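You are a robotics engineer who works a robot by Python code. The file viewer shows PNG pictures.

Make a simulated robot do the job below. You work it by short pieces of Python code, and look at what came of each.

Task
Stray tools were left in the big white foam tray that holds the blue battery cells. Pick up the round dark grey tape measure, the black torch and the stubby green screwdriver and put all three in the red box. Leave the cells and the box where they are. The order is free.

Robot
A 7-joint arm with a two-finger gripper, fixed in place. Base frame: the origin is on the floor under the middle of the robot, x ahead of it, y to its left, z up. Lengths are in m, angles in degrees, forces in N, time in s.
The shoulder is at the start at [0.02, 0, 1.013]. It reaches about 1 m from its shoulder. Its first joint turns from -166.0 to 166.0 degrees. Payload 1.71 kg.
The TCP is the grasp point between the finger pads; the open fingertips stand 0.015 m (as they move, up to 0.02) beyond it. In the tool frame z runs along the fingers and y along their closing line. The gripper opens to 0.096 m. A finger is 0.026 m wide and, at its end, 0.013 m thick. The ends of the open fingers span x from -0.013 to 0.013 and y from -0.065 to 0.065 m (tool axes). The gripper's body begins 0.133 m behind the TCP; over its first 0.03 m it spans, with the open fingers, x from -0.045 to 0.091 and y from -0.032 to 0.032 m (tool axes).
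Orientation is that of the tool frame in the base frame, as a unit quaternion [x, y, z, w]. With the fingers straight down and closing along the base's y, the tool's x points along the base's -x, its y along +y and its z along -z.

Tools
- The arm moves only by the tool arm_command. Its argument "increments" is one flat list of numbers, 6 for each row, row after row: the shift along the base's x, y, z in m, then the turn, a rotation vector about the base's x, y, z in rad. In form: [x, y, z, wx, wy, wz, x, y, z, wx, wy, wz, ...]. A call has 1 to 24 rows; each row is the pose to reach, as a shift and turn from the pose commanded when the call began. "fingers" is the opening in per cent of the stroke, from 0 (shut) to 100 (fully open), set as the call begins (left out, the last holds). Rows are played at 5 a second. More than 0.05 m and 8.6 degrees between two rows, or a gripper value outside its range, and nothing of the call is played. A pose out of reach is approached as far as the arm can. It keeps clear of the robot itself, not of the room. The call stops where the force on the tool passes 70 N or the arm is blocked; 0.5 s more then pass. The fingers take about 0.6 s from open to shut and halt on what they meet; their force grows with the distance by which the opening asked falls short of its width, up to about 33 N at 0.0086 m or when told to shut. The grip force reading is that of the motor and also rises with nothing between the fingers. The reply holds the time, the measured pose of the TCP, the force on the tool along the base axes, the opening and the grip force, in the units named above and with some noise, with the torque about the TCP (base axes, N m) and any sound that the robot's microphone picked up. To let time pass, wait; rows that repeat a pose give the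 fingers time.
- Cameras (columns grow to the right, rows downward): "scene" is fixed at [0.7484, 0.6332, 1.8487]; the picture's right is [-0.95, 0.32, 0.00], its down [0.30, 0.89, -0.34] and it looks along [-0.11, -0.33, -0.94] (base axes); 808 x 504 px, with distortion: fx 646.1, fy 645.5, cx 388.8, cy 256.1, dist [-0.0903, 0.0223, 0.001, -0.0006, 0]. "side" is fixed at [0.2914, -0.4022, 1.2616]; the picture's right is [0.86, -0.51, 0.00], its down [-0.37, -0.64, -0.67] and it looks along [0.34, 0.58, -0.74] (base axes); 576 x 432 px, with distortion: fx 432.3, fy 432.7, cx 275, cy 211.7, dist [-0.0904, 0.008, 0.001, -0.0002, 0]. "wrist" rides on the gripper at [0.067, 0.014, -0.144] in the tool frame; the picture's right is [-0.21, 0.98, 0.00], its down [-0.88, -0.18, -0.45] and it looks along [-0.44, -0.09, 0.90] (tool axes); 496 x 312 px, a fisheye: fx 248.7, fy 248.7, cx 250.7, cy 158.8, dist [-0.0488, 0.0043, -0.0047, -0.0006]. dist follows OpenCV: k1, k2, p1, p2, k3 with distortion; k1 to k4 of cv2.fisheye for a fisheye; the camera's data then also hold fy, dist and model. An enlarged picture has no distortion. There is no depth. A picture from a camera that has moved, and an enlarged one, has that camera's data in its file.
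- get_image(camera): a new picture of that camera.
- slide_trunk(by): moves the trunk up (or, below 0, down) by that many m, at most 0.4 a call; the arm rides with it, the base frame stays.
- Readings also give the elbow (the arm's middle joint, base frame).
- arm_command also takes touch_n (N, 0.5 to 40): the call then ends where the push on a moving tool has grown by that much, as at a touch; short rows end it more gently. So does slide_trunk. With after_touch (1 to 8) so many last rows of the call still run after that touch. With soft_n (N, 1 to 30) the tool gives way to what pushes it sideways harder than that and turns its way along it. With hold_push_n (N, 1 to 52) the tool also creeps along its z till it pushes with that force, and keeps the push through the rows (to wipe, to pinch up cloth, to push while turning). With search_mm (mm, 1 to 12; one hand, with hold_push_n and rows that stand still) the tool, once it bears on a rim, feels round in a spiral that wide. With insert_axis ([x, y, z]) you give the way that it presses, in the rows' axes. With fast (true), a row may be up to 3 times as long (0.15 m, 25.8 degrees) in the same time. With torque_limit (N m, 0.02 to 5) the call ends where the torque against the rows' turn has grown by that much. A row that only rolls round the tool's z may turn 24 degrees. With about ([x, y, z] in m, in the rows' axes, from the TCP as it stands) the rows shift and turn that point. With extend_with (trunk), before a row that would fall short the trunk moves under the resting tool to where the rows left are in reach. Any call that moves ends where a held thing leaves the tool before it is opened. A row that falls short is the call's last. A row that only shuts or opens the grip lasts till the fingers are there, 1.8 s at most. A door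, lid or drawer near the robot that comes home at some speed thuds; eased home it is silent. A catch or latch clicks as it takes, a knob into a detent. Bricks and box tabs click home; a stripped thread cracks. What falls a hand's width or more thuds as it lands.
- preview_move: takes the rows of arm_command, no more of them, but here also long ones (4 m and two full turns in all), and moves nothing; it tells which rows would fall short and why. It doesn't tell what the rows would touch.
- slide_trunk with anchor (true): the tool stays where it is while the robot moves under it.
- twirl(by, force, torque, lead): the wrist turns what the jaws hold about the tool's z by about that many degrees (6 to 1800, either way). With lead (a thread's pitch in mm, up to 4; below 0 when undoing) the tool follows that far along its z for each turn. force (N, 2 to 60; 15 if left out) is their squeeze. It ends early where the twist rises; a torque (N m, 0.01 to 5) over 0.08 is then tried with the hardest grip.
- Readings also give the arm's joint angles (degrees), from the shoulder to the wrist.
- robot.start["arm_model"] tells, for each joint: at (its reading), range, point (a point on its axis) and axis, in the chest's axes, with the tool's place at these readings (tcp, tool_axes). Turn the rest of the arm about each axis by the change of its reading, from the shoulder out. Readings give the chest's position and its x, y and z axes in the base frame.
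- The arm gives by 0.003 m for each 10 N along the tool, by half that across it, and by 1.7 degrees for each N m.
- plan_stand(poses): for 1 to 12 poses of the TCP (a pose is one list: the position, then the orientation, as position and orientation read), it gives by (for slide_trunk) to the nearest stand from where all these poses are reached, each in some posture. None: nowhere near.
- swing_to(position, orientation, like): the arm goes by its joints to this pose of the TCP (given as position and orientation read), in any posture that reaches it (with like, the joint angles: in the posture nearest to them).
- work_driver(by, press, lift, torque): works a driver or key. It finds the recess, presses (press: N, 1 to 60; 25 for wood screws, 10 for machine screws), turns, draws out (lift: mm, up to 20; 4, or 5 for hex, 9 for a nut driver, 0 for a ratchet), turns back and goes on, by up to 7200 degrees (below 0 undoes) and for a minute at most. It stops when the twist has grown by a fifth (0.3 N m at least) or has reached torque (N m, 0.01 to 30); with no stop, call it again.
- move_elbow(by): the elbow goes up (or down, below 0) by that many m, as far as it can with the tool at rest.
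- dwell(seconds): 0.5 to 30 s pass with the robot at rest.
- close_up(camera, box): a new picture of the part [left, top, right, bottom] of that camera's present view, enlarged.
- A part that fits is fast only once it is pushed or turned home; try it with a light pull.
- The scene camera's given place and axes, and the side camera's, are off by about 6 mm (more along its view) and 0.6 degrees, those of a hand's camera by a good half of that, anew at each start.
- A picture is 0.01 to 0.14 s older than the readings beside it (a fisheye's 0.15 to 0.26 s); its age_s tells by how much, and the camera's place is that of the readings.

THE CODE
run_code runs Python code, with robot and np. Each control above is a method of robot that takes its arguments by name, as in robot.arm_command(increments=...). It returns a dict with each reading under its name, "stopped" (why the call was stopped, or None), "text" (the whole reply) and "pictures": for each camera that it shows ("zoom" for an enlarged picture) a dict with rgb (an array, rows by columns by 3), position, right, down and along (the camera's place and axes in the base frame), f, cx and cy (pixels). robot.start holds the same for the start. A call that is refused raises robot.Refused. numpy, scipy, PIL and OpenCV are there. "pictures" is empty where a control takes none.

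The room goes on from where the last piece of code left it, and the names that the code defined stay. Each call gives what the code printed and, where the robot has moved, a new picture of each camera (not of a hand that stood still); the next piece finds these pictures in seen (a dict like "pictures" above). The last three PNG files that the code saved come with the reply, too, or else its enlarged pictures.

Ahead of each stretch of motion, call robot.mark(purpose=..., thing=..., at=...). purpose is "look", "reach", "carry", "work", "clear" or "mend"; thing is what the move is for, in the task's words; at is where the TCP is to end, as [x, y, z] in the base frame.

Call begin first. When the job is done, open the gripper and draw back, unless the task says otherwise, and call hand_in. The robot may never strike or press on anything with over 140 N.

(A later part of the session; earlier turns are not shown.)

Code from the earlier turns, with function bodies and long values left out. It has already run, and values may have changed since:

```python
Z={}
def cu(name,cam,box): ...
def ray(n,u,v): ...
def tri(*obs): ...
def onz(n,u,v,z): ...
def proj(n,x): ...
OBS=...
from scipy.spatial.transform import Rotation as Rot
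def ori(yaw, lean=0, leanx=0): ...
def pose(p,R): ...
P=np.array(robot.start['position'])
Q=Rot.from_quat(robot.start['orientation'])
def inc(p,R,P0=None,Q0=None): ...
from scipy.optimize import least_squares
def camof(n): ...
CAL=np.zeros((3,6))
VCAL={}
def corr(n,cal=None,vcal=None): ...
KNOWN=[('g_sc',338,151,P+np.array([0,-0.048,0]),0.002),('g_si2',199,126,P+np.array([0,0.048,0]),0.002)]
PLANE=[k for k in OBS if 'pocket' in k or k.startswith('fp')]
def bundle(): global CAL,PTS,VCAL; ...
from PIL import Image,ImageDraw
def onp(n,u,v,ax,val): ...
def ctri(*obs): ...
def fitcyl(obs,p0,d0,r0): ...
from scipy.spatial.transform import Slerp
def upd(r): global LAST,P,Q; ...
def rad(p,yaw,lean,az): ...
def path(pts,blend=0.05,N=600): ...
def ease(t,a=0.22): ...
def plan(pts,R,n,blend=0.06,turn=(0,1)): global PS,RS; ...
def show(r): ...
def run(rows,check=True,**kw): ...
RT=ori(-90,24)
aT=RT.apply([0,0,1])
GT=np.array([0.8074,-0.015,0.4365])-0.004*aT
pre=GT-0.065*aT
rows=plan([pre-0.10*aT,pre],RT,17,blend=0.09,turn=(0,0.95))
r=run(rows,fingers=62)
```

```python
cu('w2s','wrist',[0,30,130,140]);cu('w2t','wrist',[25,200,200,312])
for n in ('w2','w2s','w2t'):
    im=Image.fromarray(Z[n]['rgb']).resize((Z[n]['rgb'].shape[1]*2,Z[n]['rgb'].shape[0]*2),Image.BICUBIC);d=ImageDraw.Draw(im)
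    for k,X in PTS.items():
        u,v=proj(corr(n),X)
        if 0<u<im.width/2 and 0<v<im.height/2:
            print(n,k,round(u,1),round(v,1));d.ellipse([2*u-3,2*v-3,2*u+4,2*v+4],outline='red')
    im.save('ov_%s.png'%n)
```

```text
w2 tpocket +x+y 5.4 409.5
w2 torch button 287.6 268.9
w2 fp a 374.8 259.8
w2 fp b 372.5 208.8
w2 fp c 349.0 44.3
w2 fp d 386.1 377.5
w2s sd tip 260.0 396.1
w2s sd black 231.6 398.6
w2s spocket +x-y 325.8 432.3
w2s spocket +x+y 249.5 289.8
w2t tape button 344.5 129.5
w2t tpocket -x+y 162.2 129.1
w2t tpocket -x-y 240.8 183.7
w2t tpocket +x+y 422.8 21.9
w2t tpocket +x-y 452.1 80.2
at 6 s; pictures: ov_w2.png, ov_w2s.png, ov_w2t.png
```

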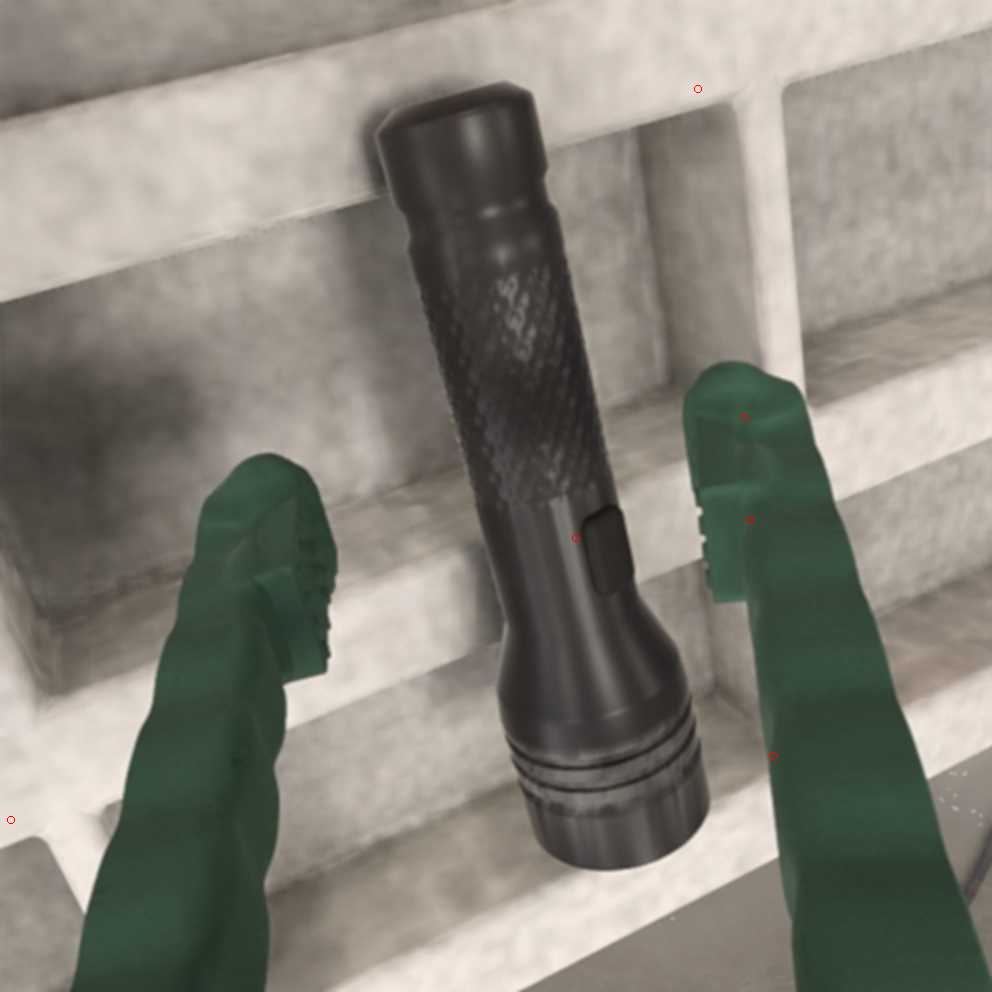

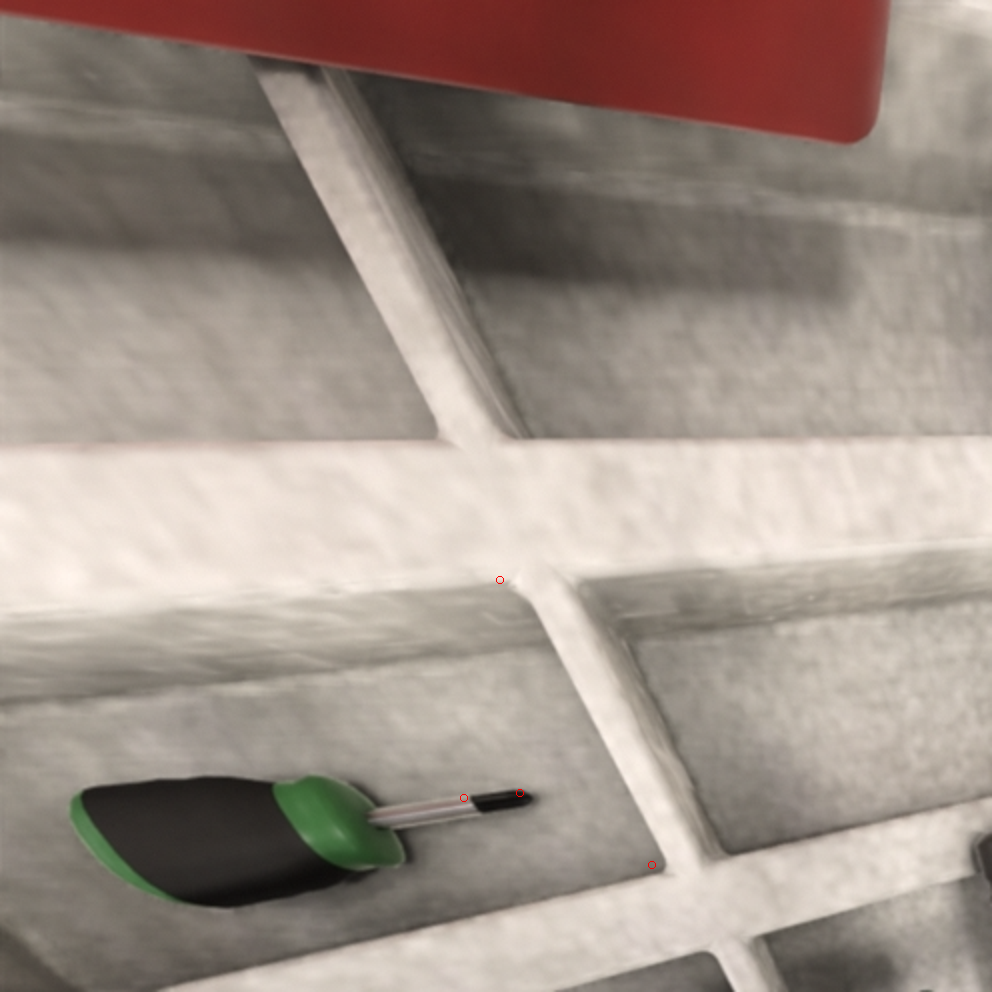

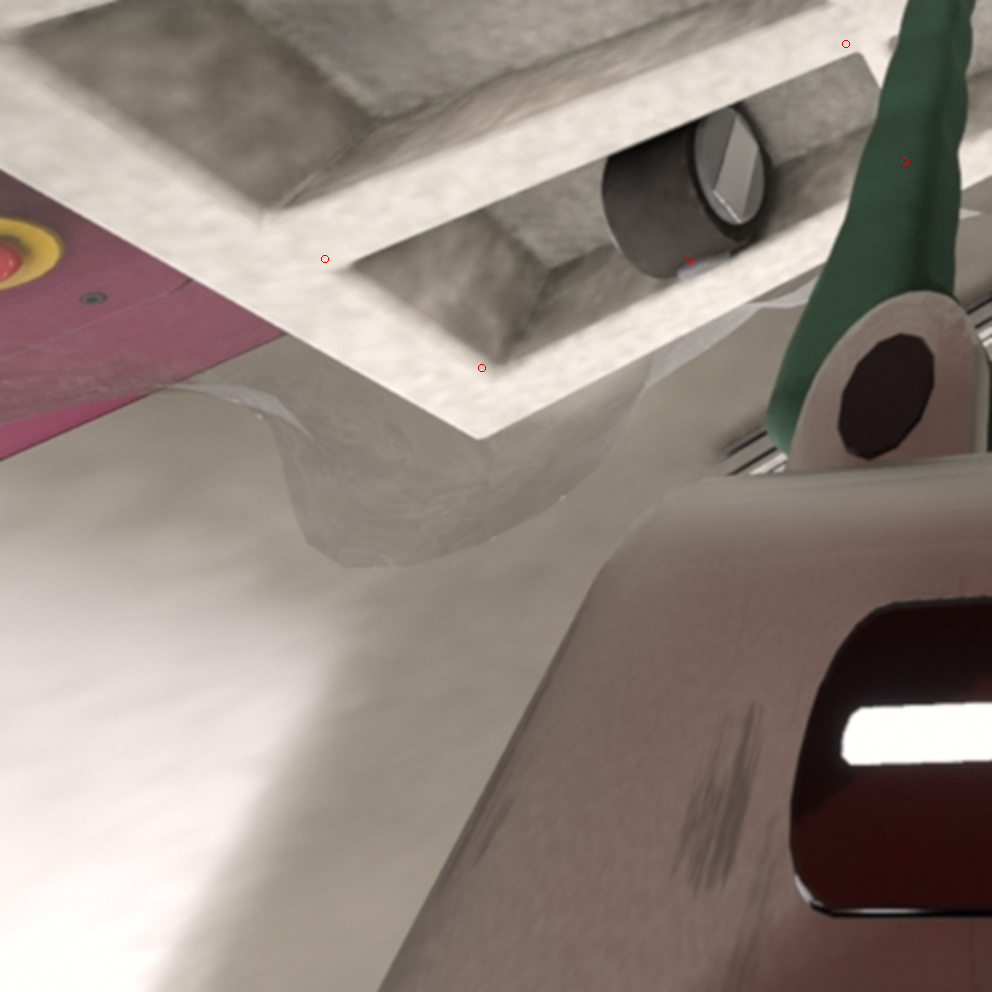

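```python
OBS['torch button'].append(('w2',304.5,275));OBS['fp c'].append(('w2',367,50));OBS['tpocket +x+y']+= [('w2',22,416),('w2t',430,25)]
OBS['sd tip'].append(('w2s',266,399));OBS['sd black'].append(('w2s',238,402));OBS['spocket +x-y'].append(('w2s',333,437));OBS['spocket +x+y'].append(('w2s',257,293))
OBS['tpocket -x+y'].append(('w2t',172,134));OBS['tpocket -x-y'].append(('w2t',247,189))
OBS['fp b']=[o for o in OBS['fp b'] if o[0]!='f_si'];OBS['fp d']=[o for o in OBS['fp d'] if o[0]!='f_si']
# mirror pairs on the two fingers: (view, tool pose, pixel of -y finger, pixel of +y finger, prior tool point, sigma)
SYM=[('w2',P.copy(),Q,(145.5,283.5),(350,244),[0.008,0.030,-0.014],[.002,.001,.004]),
     ('w2',P.copy(),Q,(164,335.5),(356.5,300.5),[-0.008,0.030,-0.014],[.002,.001,.004]),
     ('g2_sc',P.copy(),Q,(513,314),(364,332),[0.008,0.038,0.011],[.002,.004,.003]),
     ('g2_si',P.copy(),Q,(205,272),(307,194),[-0.006,0.039,0.012],[.003,.004,.003])]
def bundle(verbose=True):
    global CAL,VCAL,PTS
    names=list(OBS);wv=sorted({o[0] for k in names for o in OBS[k] if camof(o[0])==2});views=sorted({tuple(Z[v]['position'].round(2)) for v in wv})
    allv=sorted({o[0] for k in names for o in OBS[k]}|{k[0] for k in KNOWN}|{k[0] for k in SYM})
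    nv=18+6*len(views);ns=3*len(SYM)
    x0=np.concatenate([np.zeros(nv),[0.42]]+[tri(*OBS[k])[0] for k in names]+[s[5] for s in SYM])
    def vcs(x): return {v:x[18+6*views.index(tuple(Z[v]['position'].round(2))):][:6] for v in wv}
    def f(x):
        cal=x[:18].reshape(3,6);vc=vcs(x);z0=x[nv];pts=x[nv+1:-ns].reshape(-1,3);sy=x[-ns:].reshape(-1,3)
        C={n:corr(n,cal,vc) for n in allv}
        s=np.array([.004,.004,.007,.007,.007,.007]);r=[cal[0]/s,cal[1]/s,cal[2]/(s*.55)]
        r.append((x[18:nv].reshape(-1,6)/np.array([.0004]*3+[.0012]*3)).ravel())
        for k,X in zip(names,pts):
            for n,u,v in OBS[k]: r.append((proj(C[n],X)-[u,v])/2.0)
            if k in PLANE:r.append([(X[2]-z0)/0.0007])
        for n,u,v,X,sg in KNOWN:
            r.append((proj(C[n],X)-[u,v])/C[n]['f']*np.linalg.norm(X-C[n]['position'])/sg)
        for (n,p,q,a,b,pr,sg),t in zip(SYM,sy):
            r+=[(proj(C[n],p+q.apply(t*[1,-1,1]))-a)/2,(proj(C[n],p+q.apply(t))-b)/2,(t-pr)/np.array(sg)]
        return np.concatenate(r)
    s=least_squares(f,x0,x_scale=0.001,loss='soft_l1',f_scale=2)
    x=s.x;CAL=x[:18].reshape(3,6);VCAL=vcs(x)
    PTS=dict(zip(names,x[nv+1:-ns].reshape(-1,3)))
    sd=np.sqrt(np.diag(np.linalg.inv(s.jac.T@s.jac)))
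    print('rms',np.sqrt(np.mean(s.fun**2)).round(2),'z0',x[nv].round(4),sd[nv].round(4));print(CAL.round(4));print(x[-ns:].reshape(-1,3).round(4))
    for i,k in enumerate(names):print(k,PTS[k].round(4),sd[nv+1+3*i:nv+4+3*i].round(4),[np.linalg.norm(proj(corr(n),PTS[k])-[u,v]).round(1).item() for n,u,v in OBS[k]])
bundle()
TOBS=[('f_sc',352,288),('f_sc',422,262),('f_sc',387,400),('f_sc',459,378),('f_si',160,143),('f_si',207,95),('f_si',262,247),('f_si',270,158),('f_w',250,195),('f_w',262,253),('f_w',340,175),('f_w',352,233),('w2',204,122),('w2',279,106),('w2',240,256),('w2',307,241)]
TP,TD,TR=fitcyl(TOBS,[0.807,-0.015,0.437],[0,1,0],0.0145)
```

```text
rms 0.63 z0 0.427 0.002
[[ 0.0037 -0.0001 -0.0039  0.0021  0.0098  0.0035]
 [-0.0008  0.0014 -0.0013 -0.0001 -0.0018 -0.002 ]
 [-0.001  -0.0014 -0.001  -0.005   0.0012  0.    ]]
[[ 0.0064  0.0287 -0.0143]
 [-0.0105  0.0282 -0.0154]
 [ 0.006   0.0378  0.0112]
 [-0.0075  0.0395  0.0144]]
tape button [ 0.5973 -0.1416  0.4404] [0.001  0.0011 0.0023] [2.3, 2.0, 0.3]
tpocket -x+y [ 0.5082 -0.0802  0.4266] [0.0009 0.0012 0.002 ] [0.3, 1.0, 1.7, 1.0]
tpocket -x-y [ 0.5074 -0.1581  0.4275] [0.0009 0.0012 0.002 ] [0.7, 0.8, 0.9, 1.7]
tpocket +x+y [ 0.6885 -0.0794  0.4276] [0.0008 0.0011 0.002 ] [2.4, 3.6, 4.8, 1.6, 0.2]
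tpocket +x-y [ 0.6864 -0.1585  0.4268] [0.001  0.0011 0.002 ] [1.4, 1.2, 1.5]
sd tip [0.6495 0.0881 0.3852] [0.0009 0.0011 0.0023] [0.7, 0.7, 0.3, 0.2]
sd black [0.6342 0.0891 0.3876] [0.0009 0.0011 0.0023] [0.2, 0.4, 0.4, 0.1]
spocket -x-y [0.5081 0.0552 0.4267] [0.0009 0.0012 0.002 ] [0.7, 2.4, 1.9]
spocket -x+y [0.5092 0.1319 0.4264] [0.001  0.0013 0.0021] [3.8, 0.7, 2.9]
spocket +x-y [0.6871 0.0541 0.4269] [0.0009 0.0011 0.002 ] [1.5, 1.9, 0.6, 0.7]
spocket +x+y [0.6872 0.1316 0.4266] [0.0009 0.0011 0.002 ] [1.5, 1.0, 1.2, 0.3]
torch button [ 0.8136 -0.0472  0.4633] [0.001  0.0011 0.0021] [2.1, 1.7, 1.0, 0.9]
fp a [ 0.8784 -0.0809  0.4273] [0.0012 0.0012 0.002 ] [3.5, 1.1, 3.4]
fp b [ 0.8787 -0.0524  0.4271] [0.0012 0.0013 0.0021] [0.9, 1.4]
fp c [0.878  0.0259 0.4276] [0.0011 0.0011 0.0021] [3.5, 2.9, 0.5, 1.4]
fp d [ 0.8777 -0.1588  0.427 ] [0.0012 0.0014 0.0021] [0.1, 0.2]
[ 0.8093 -0.015   0.4441] [-0.009  0.999 -0.047] 0.0146 [-0.1  0.4 -0.1  0.4  0.8 -0.   0.6 -0.3 -0.6  0.  -0.4 -0.3 -0.5  0.4
 -0.5  0.4 -0.  -0.1]
at 6 s; pictures: none, as the robot has not moved
```

```python
GT=np.array([0.8093,-0.016,0.4441])-0.003*aT
robot.mark(purpose='reach',thing='black torch',at=GT.tolist())
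r=run(plan([GT],RT,5))
if r['stopped'] is None and np.linalg.norm(r['ft_force'])<4:
    r=run([0]*6,check=False,fingers=0)
cu('a','wrist',[150,50,350,250]);cu('a','side',[330,205,446,308]);
```

```text
len 0.060 max step 0.015 max turn 0.1
{'stopped': None, 'position': [0.8062, -0.0166, 0.4484], 'orientation': [0.692, 0.692, 0.145, 0.146], 'ft_force': [-0.1, 0.1, -0.2], 'moment': [-0.01, 0.02, -0.02], 'grip_width': 0.0595, 'grasp_force': 0.1, 'joint angles': [-6.9, 89.0, -21.7, 47.1, 44.3, 24.6, 63.6]}
[]
{'stopped': None, 'position': [0.8072, -0.0165, 0.4474], 'orientation': [0.692, 0.692, 0.145, 0.148], 'ft_force': [2.0, -0.6, 0.3], 'moment': [-0.07, -0.02, 0.04], 'grip_width': 0.0267, 'grasp_force': 33.0, 'joint angles': [-6.9, 89.0, -21.6, 47.3, 44.3, 24.4, 63.5]}
[]
at 8 s; pictures: scene, wrist, side, 064_zoom.png, 065_zoom.png
```

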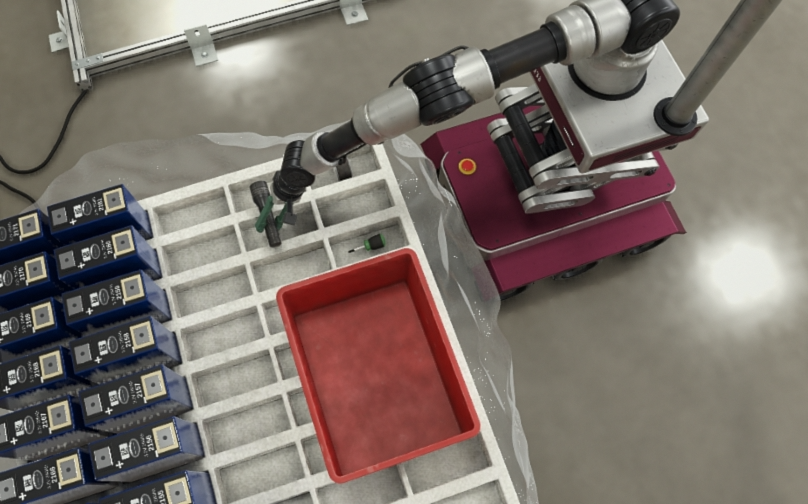

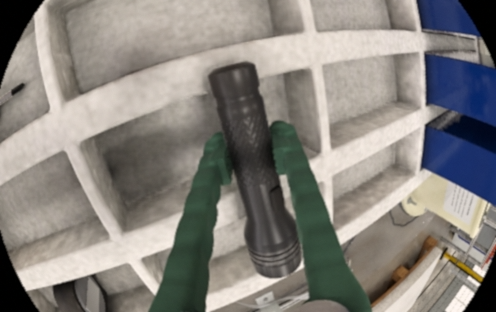

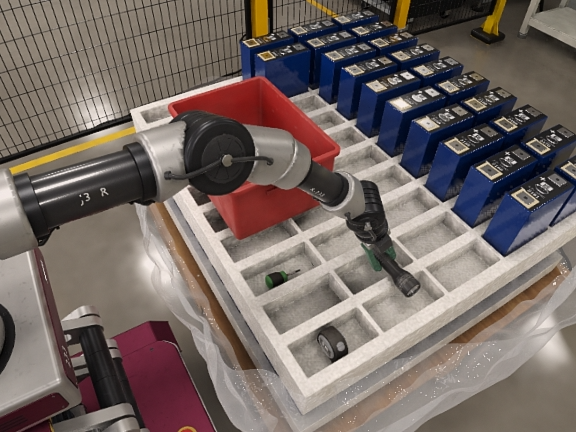

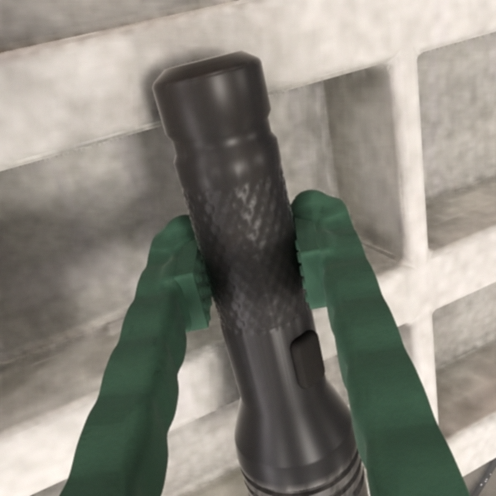

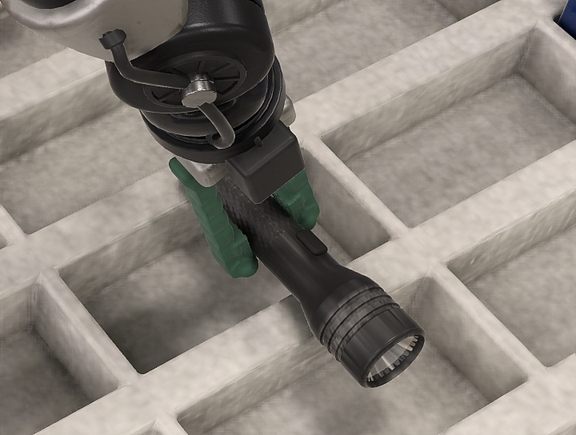

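```python
for a,b in [((468,27),(234,309)),((206,106),(499,201)),((318,481),(305,18)),((599,378),(73,88))]:
    print('box',ctri(('b_sc',*a),('b_si',*b)))
RB=rad(0,-90,20,32);BT=np.array([0.705,0.385,0.455])
rows=plan([[0.765,0.02,0.69],[0.69,0.38,0.69],BT+[0,0,0.022]],RB,24,blend=[0.13,0.09],turn=(0.1,0.8))
robot.mark(purpose='carry',thing='black torch',at=BT.tolist())
r=run(rows)
cu('a','wrist',[120,20,380,300]);cu('a','scene',[250,235,510,495]);
```

```text
box (array([0.537 , 0.2054, 0.6048]), [0.0028, 0.0028])
box (array([0.8242, 0.2033, 0.6081]), [0.0006, 0.0006])
box (array([0.8252, 0.5936, 0.6061]), [0.0018, 0.0018])
box (array([0.5378, 0.5923, 0.6074]), [0.001, 0.001])
len 0.757 max step 0.040 max turn 2.8
{'stopped': None, 'position': [0.7041, 0.3835, 0.4763], 'orientation': [0.478, 0.861, 0.154, 0.083], 'ft_force': [0.4, -0.2, -2.7], 'moment': [0.09, 0.05, 0.03], 'grip_width': 0.0267, 'grasp_force': 32.5, 'joint angles': [-36.5, 86.5, -19.7, 45.5, 34.6, 30.9, 69.6]}
[]
at 13 s; pictures: scene, wrist, side, 069_zoom.png, 070_zoom.png
```

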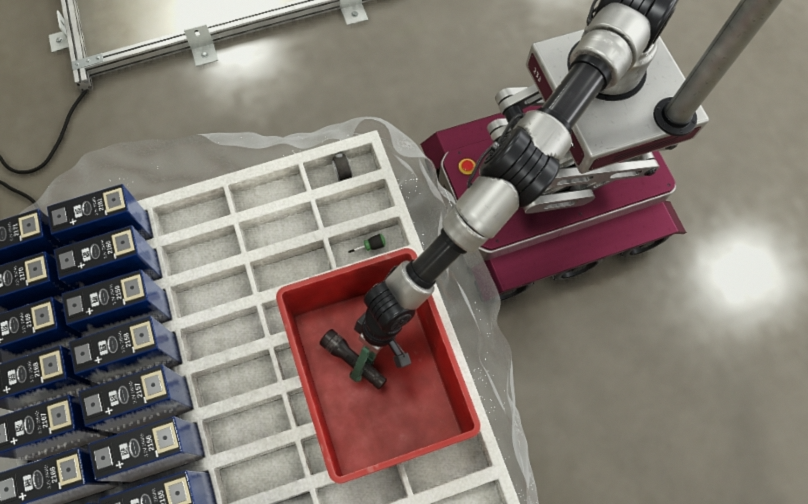

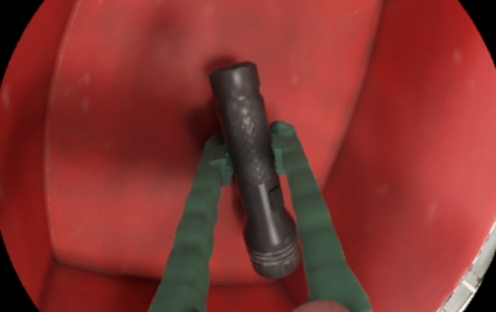

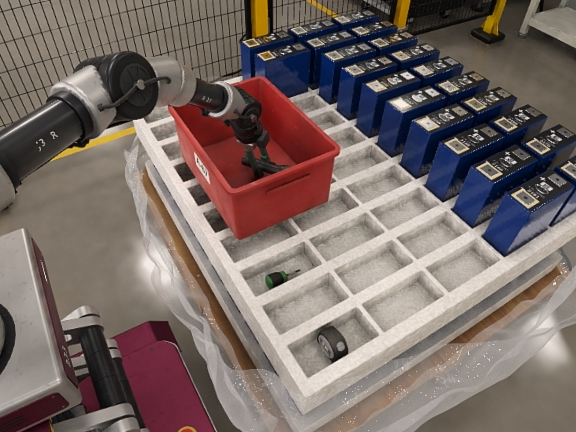

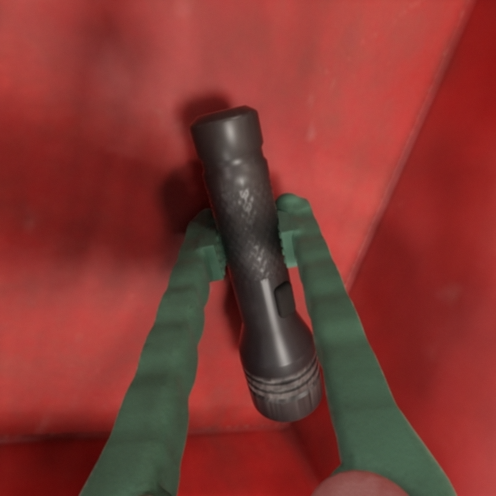

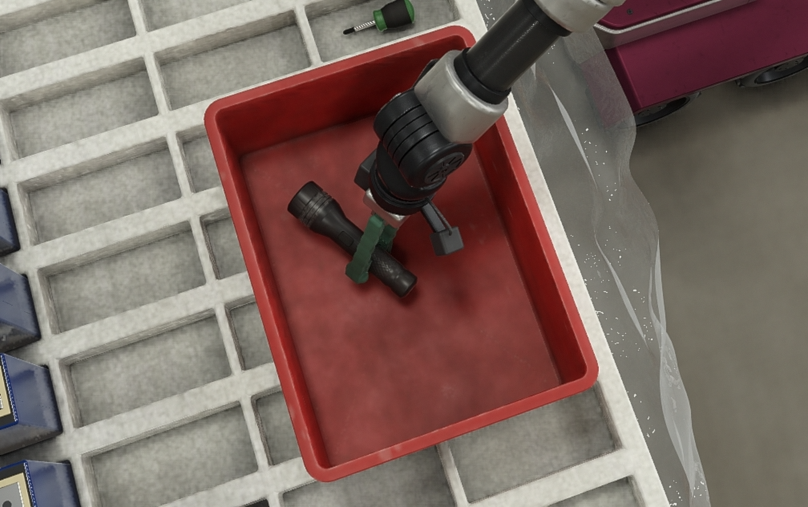

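```python
rows=sum([[0,0,-0.004*i,0,0,0] for i in range(1,8)],[])
r=run(rows,touch_n=2.5)
cu('a','wrist',[120,20,380,300]);
```

```text
{'stopped': "stopped in row 6: the force on the tool changed by as much as was asked; the commanded pose now lies on the row's line, as far along as the tool got", 'position': [0.705, 0.3829, 0.4597], 'orientation': [0.478, 0.861, 0.154, 0.083], 'ft_force': [-0.6, 0.6, -2.1], 'moment': [0.09, 0.08, -0.03], 'grip_width': 0.0267, 'grasp_force': 33.2, 'joint angles': [-36.2, 88.9, -19.9, 42.8, 34.4, 31.1, 70.5]}
[]
at 15 s; pictures: scene, wrist, side, 074_zoom.png
```

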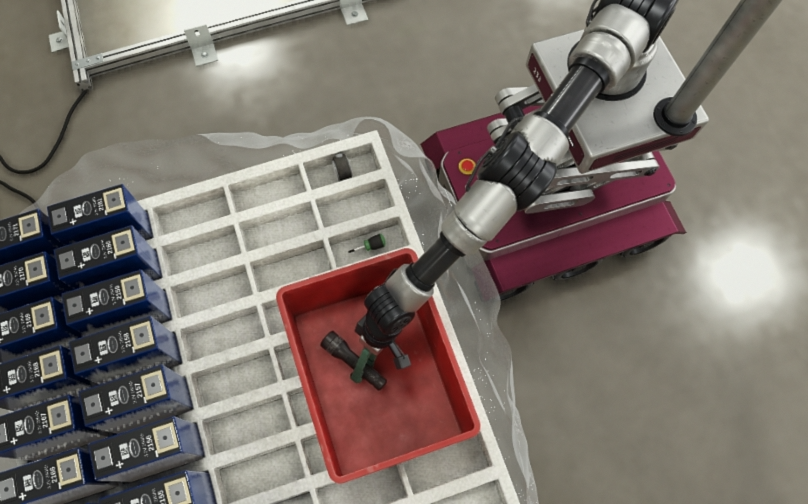

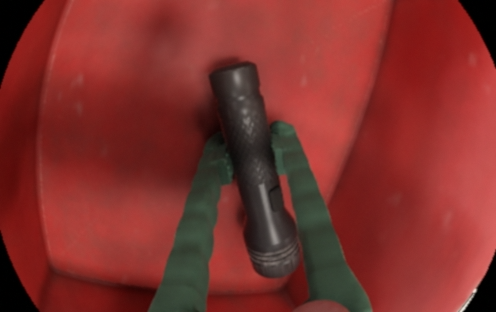

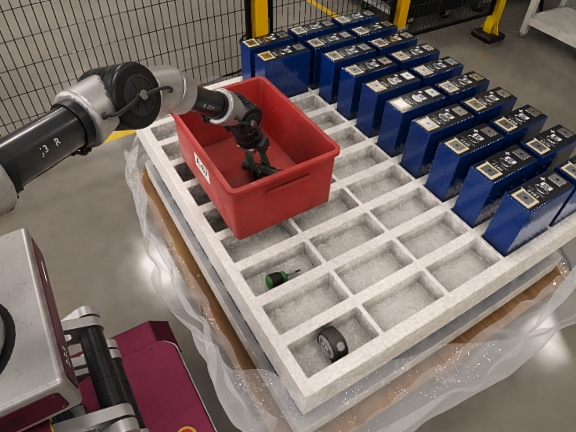

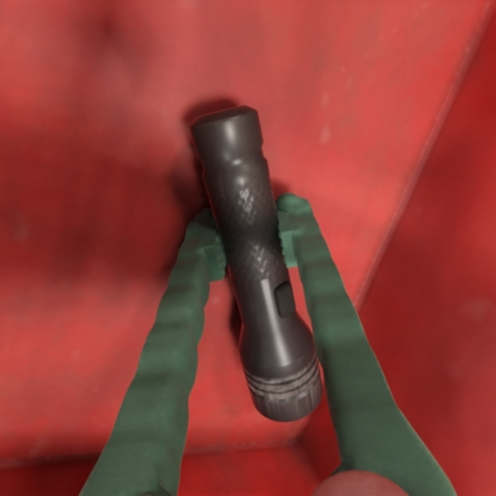

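```python
up=np.array([0.665,0.30,0.67])
robot.mark(purpose='clear',thing='black torch',at=up.tolist())
r=run([0,0,0.0015,0,0,0],check=False,fingers=45)
print(r['grip_width'])
if r['grip_width']>0.038:
    aB=Q.apply([0,0,1])
    r=run(plan([P-0.05*aB,[0.68,0.36,0.63],up],rad(0,-90,10,22),9,blend=[0.03,0.06],turn=(0.2,1)))
cu('a','scene',[250,235,510,495]);
print('tape -x face',ctri(('t_si',244,247),('w0',157,172)))
print('tape +x face',onp('t_sc',307,276,1,-0.119),ctri(('t_sc',307,276),('w2t',365,83)))
print('floor corner',onp('t_si',412,76,1,-0.080),onp('s_si',438,76,1,0.132),onp('t_sc',546,153,1,-0.1583),onp('s_sc',596,126,1,0.0545))
```

```text
{'stopped': None, 'position': [0.7043, 0.3843, 0.4624], 'orientation': [0.478, 0.861, 0.153, 0.081], 'ft_force': [0.2, -0.7, 1.0], 'moment': [0.01, 0.0, 0.01], 'grip_width': 0.0431, 'grasp_force': 0.1, 'joint angles': [-36.2, 88.8, -20.2, 42.4, 34.3, 31.7, 70.7]}
[]
0.0431
len 0.238 max step 0.034 max turn 2.8
{'stopped': None, 'position': [0.6648, 0.2999, 0.6702], 'orientation': [0.555, 0.827, 0.074, 0.051], 'ft_force': [-0.6, -0.4, 0.8], 'moment': [-0.01, 0.0, -0.01], 'grip_width': 0.0431, 'grasp_force': 0.1, 'joint angles': [-39.1, 60.0, -26.0, 70.2, 30.3, 44.8, 75.1]}
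[]
tape -x face (array([ 0.58  , -0.1174,  0.414 ]), [0.0, 0.0])
tape +x face [ 0.616  -0.119   0.4134] (array([ 0.6163, -0.1159,  0.4186]), [0.0004, 0.0004])
floor corner [ 0.6893 -0.08    0.3759] [0.6855 0.132  0.3816] [ 0.5097 -0.1583  0.3791] [0.5088 0.0545 0.3811]
at 18 s; pictures: scene, wrist, side, 079_zoom.png
```

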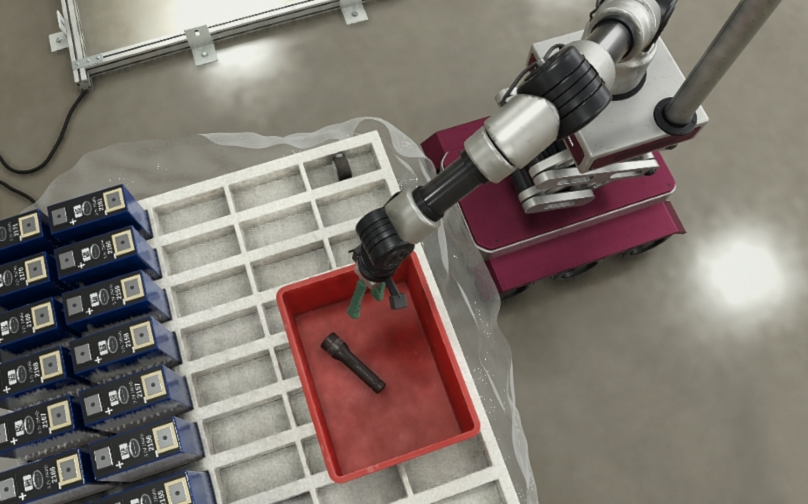

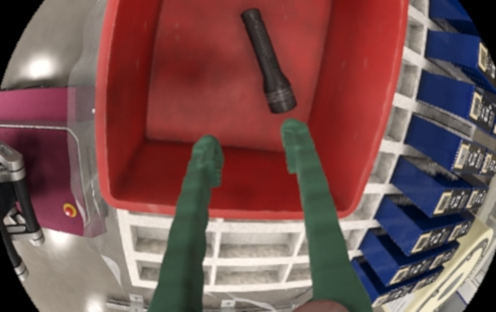

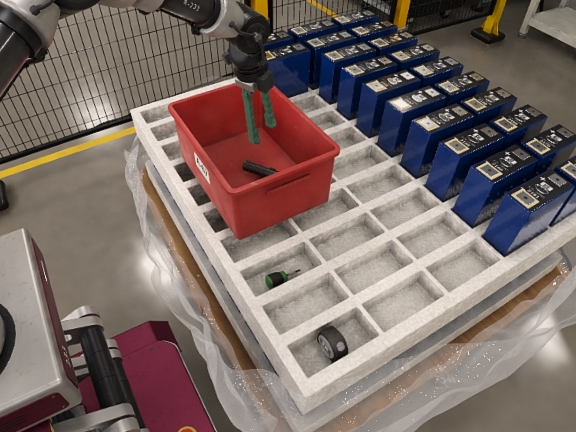

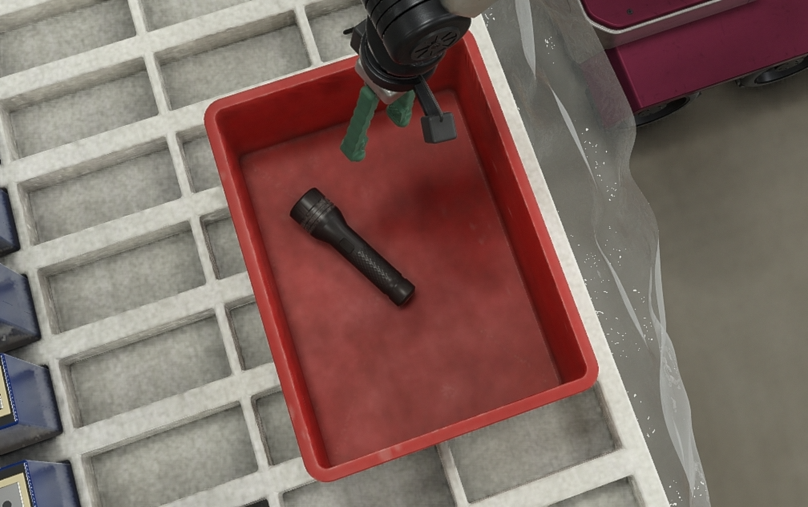

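```python
RM=ori(-90,0,12);aM=RM.apply([0,0,1]);GM=np.array([0.598,-0.1185,0.419]);pre=GM-0.065*aM
robot.mark(purpose='reach',thing='round dark grey tape measure',at=GM.tolist())
r=run(plan([[0.60,-0.15,0.655],pre],RM,17,blend=0.16,turn=(0,0.85)),fingers=68)
cu('w3','wrist',[130,40,370,260]);cu('w3s','wrist',[130,0,330,80])
def ov(ns):
  for n in ns:
    im=Image.fromarray(Z[n]['rgb']).resize((Z[n]['rgb'].shape[1]*2,Z[n]['rgb'].shape[0]*2),Image.BICUBIC);d=ImageDraw.Draw(im)
    for k,X in PTS.items():
        u,v=proj(corr(n),X)
        if 0<u<im.width/2 and 0<v<im.height/2:
            print(n,k,round(u,1),round(v,1));d.ellipse([2*u-3,2*v-3,2*u+4,2*v+4],outline='red')
    im.save('ov_%s.png'%n)
ov(['w3','w3s'])
```

```text
len 0.564 max step 0.043 max turn 2.7
{'stopped': None, 'position': [0.5986, -0.1316, 0.4803], 'orientation': [0.704, 0.702, 0.074, -0.074], 'ft_force': [0.4, 0.2, 0.8], 'moment': [0.0, -0.03, -0.01], 'grip_width': 0.065, 'grasp_force': 0.1, 'joint angles': [9.5, 72.4, -14.3, 78.7, 42.2, 39.7, 40.5]}
[]
w3 tape button 254.0 260.8
w3 tpocket -x+y 56.0 170.7
w3 tpocket -x-y 99.1 315.0
w3 tpocket +x+y 422.7 87.4
w3 tpocket +x-y 433.8 253.2
w3s tpocket -x+y 92.3 417.7
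at 22 s; pictures: scene, wrist, side, ov_w3.png, ov_w3s.png
```

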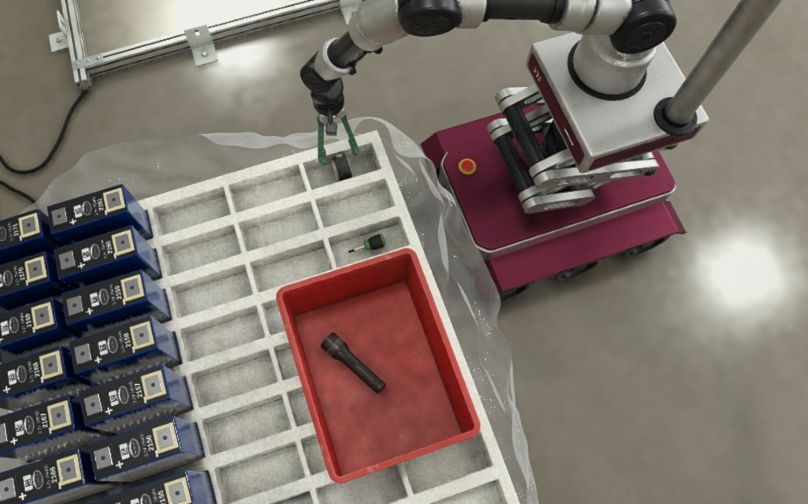

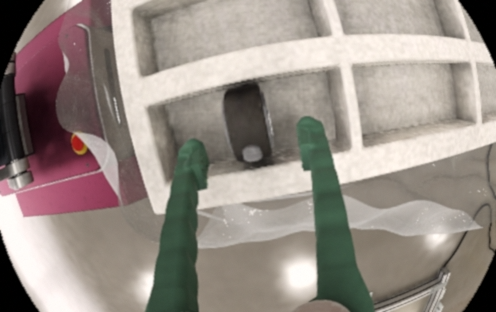

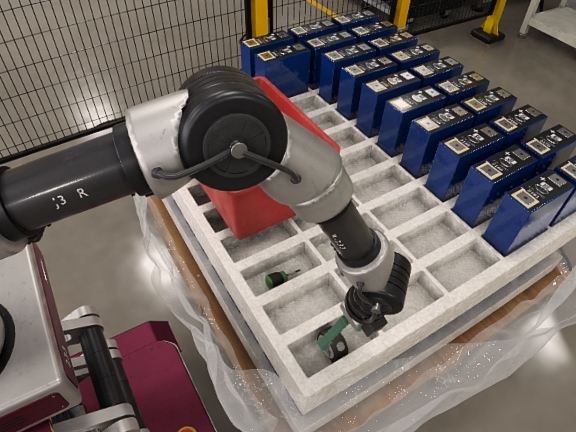

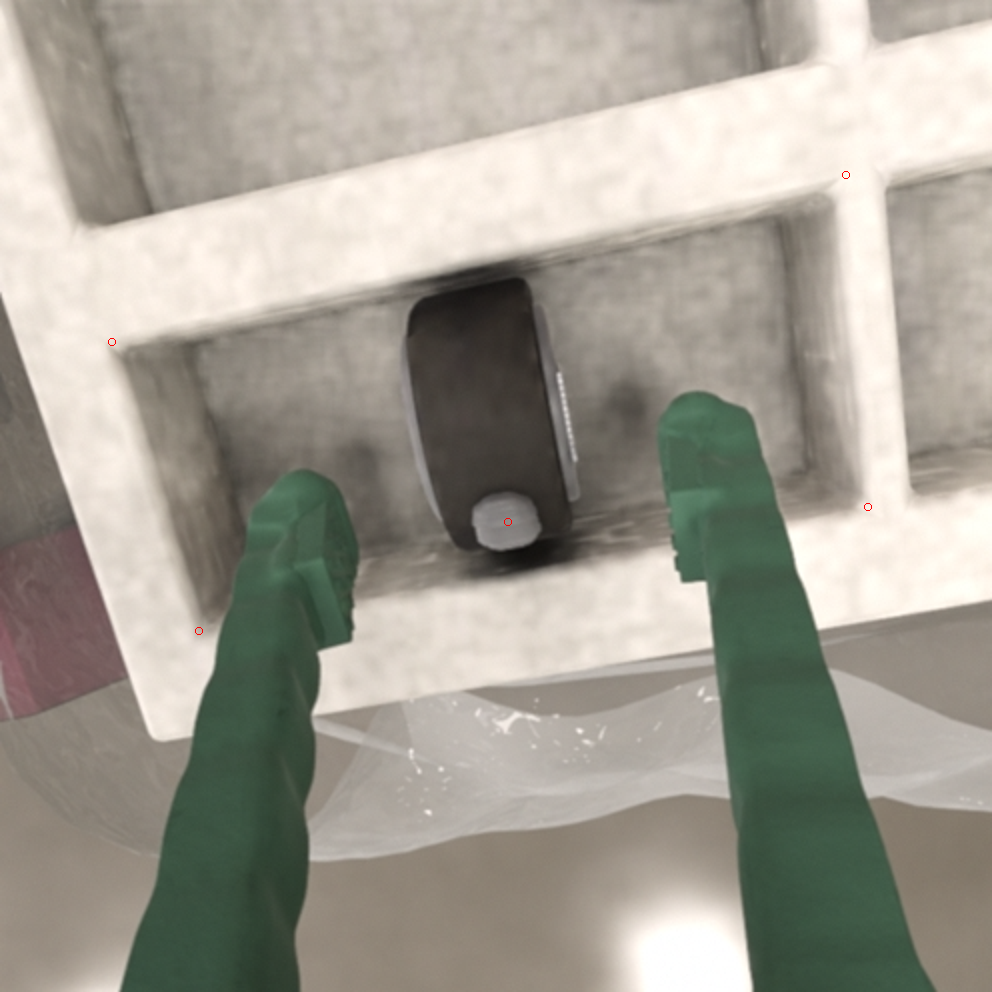

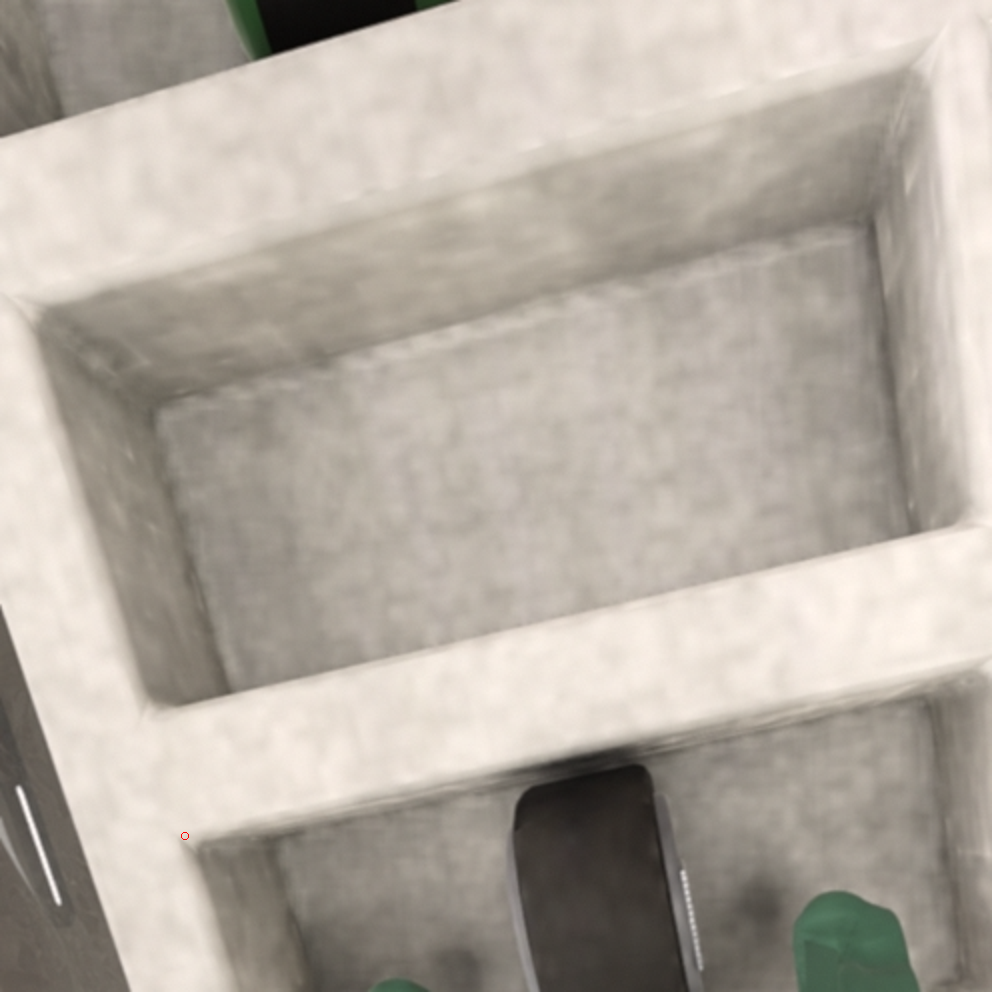

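```python
P3,Q3=P.copy(),Q
a=onp('w3',204.5,212,2,0.414);b=onp('w3',284,198,2,0.414);print(a,b)
print(onp('w3',235,143,2,0.414),onp('w3',256,272,2,0.425))
GM=np.array([(a[0]+b[0])/2,-0.118,0.418]);assert abs(GM[0]-0.598)<0.004
robot.mark(purpose='reach',thing='round dark grey tape measure',at=GM.tolist())
P=pre.copy();Q=RM
r=run(plan([GM],RM,5))
if r['stopped'] is None and np.linalg.norm(r['ft_force'])<4:
    r=run([0]*6,check=False,fingers=0)
cu('a','wrist',[150,50,350,250]);cu('a','scene',[295,115,395,195]);
```

```text
[ 0.5745 -0.1163  0.414 ] [ 0.6175 -0.1174  0.414 ]
[ 0.598 -0.085  0.414] [ 0.5958 -0.1513  0.425 ]
len 0.066 max step 0.017 max turn 0.0
{'stopped': None, 'position': [0.5962, -0.1178, 0.4165], 'orientation': [0.704, 0.702, 0.074, -0.074], 'ft_force': [0.1, -0.5, -1.2], 'moment': [0.0, 0.0, 0.0], 'grip_width': 0.065, 'grasp_force': 0.0, 'joint angles': [8.8, 80.0, -13.4, 73.8, 45.0, 36.9, 39.6]}
[]
{'stopped': None, 'position': [0.5961, -0.1178, 0.4167], 'orientation': [0.703, 0.703, 0.073, -0.074], 'ft_force': [0.3, 0.1, -0.3], 'moment': [0.01, -0.1, -0.02], 'grip_width': 0.032, 'grasp_force': 33.1, 'joint angles': [8.8, 80.1, -13.5, 73.7, 44.9, 37.0, 39.7]}
[]
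at 24 s; pictures: scene, wrist, side, 089_zoom.png, 090_zoom.png
```

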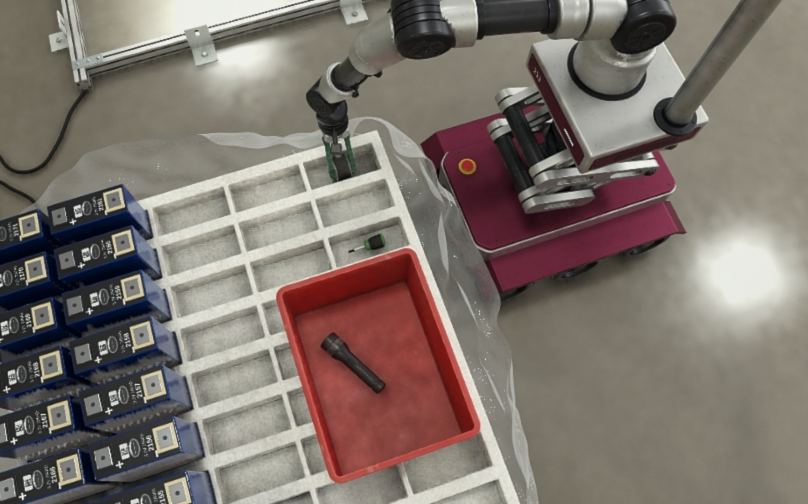

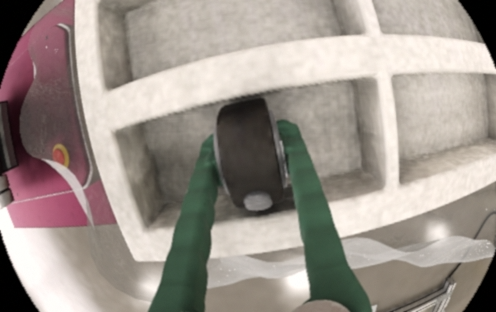

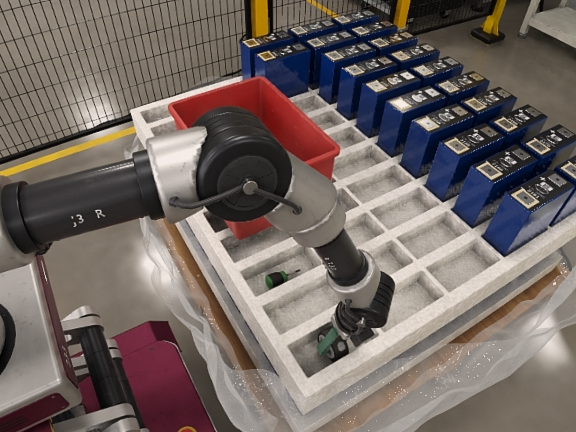

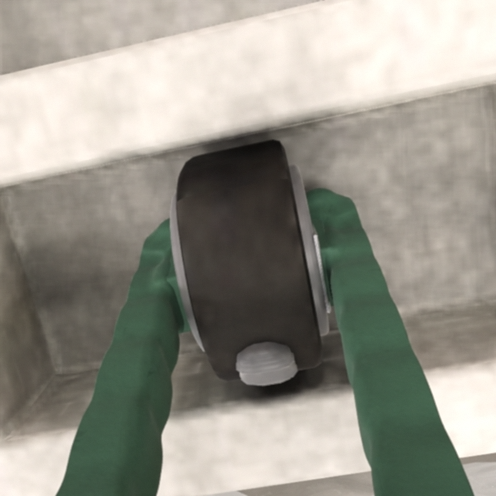

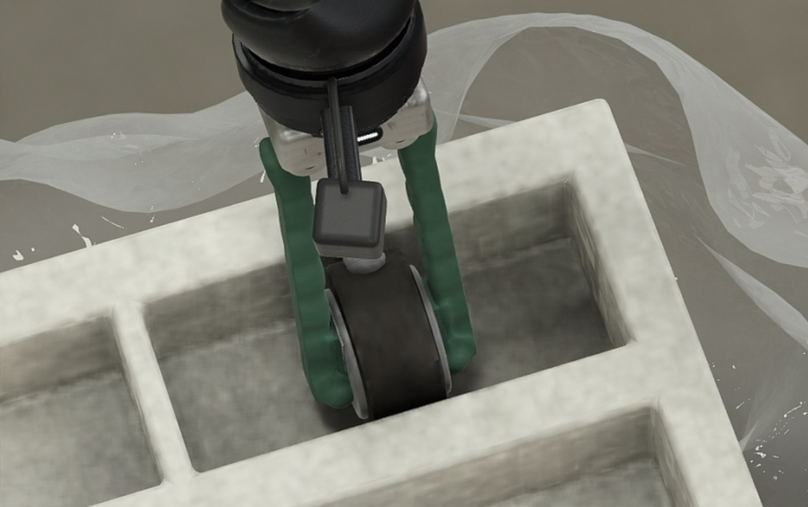

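```python
print('torch tail',onp('b_sc',405,295,2,0.447),'head',onp('b_sc',305,202,2,0.454))
BM=np.array([0.613,0.382,0.47])
rows=plan([[P[0],P[1],0.705],[0.613,0.378,0.705],BM+[0,0,0.014]],RM,24,blend=[0.19,0.10])
print(PS.round(3))
```

```text
torch tail [0.6829 0.4327 0.447 ] head [0.758  0.2967 0.454 ]
len 0.897 max step 0.048 max turn 0.0
[[ 0.596 -0.118  0.421]
 [ 0.596 -0.118  0.435]
 [ 0.596 -0.118  0.458]
 [ 0.596 -0.118  0.489]
 [ 0.596 -0.117  0.53 ]
 [ 0.596 -0.112  0.577]
 [ 0.597 -0.096  0.622]
 [ 0.598 -0.067  0.66 ]
 [ 0.599 -0.027  0.687]
 [ 0.601  0.018  0.7  ]
 [ 0.602  0.066  0.705]
 [ 0.604  0.114  0.705]
 [ 0.606  0.162  0.705]
 [ 0.607  0.21   0.705]
 [ 0.609  0.257  0.705]
 [ 0.611  0.305  0.703]
 [ 0.612  0.349  0.684]
 [ 0.613  0.374  0.644]
 [ 0.613  0.38   0.597]
 [ 0.613  0.381  0.557]
 [ 0.613  0.381  0.525]
 [ 0.613  0.382  0.502]
 [ 0.613  0.382  0.489]
 [ 0.613  0.382  0.484]]
at 24 s; pictures: none, as the robot has not moved
```

```python
robot.mark(purpose='carry',thing='round dark grey tape measure',at=BM.tolist())
r=run(rows)
if r['stopped'] is None and r['grip_width']>0.028:
    r=run(sum([[0,0,-0.004*i,0,0,0] for i in range(1,7)],[]),touch_n=2.5)
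cu('a','wrist',[120,20,380,300]);cu('a','scene',[250,235,510,495]);
```

```text
{'stopped': None, 'position': [0.6136, 0.3827, 0.484], 'orientation': [0.704, 0.703, 0.072, -0.073], 'ft_force': [-0.4, -0.6, -1.9], 'moment': [-0.01, -0.01, -0.01], 'grip_width': 0.032, 'grasp_force': 32.7, 'joint angles': [-37.8, 80.8, -18.7, 55.8, 41.8, 43.7, 95.1]}
[]
{'stopped': "stopped in row 5: the force on the tool changed by as much as was asked; the commanded pose now lies on the row's line, as far along as the tool got", 'position': [0.6137, 0.3829, 0.4701], 'orientation': [0.703, 0.703, 0.073, -0.073], 'ft_force': [-0.4, 0.2, -1.1], 'moment': [0.06, 0.0, -0.02], 'grip_width': 0.032, 'grasp_force': 33.0, 'joint angles': [-37.5, 82.4, -18.4, 54.4, 41.8, 43.3, 95.1]}
[]
at 31 s; pictures: scene, wrist, side, 096_zoom.png, 097_zoom.png
```

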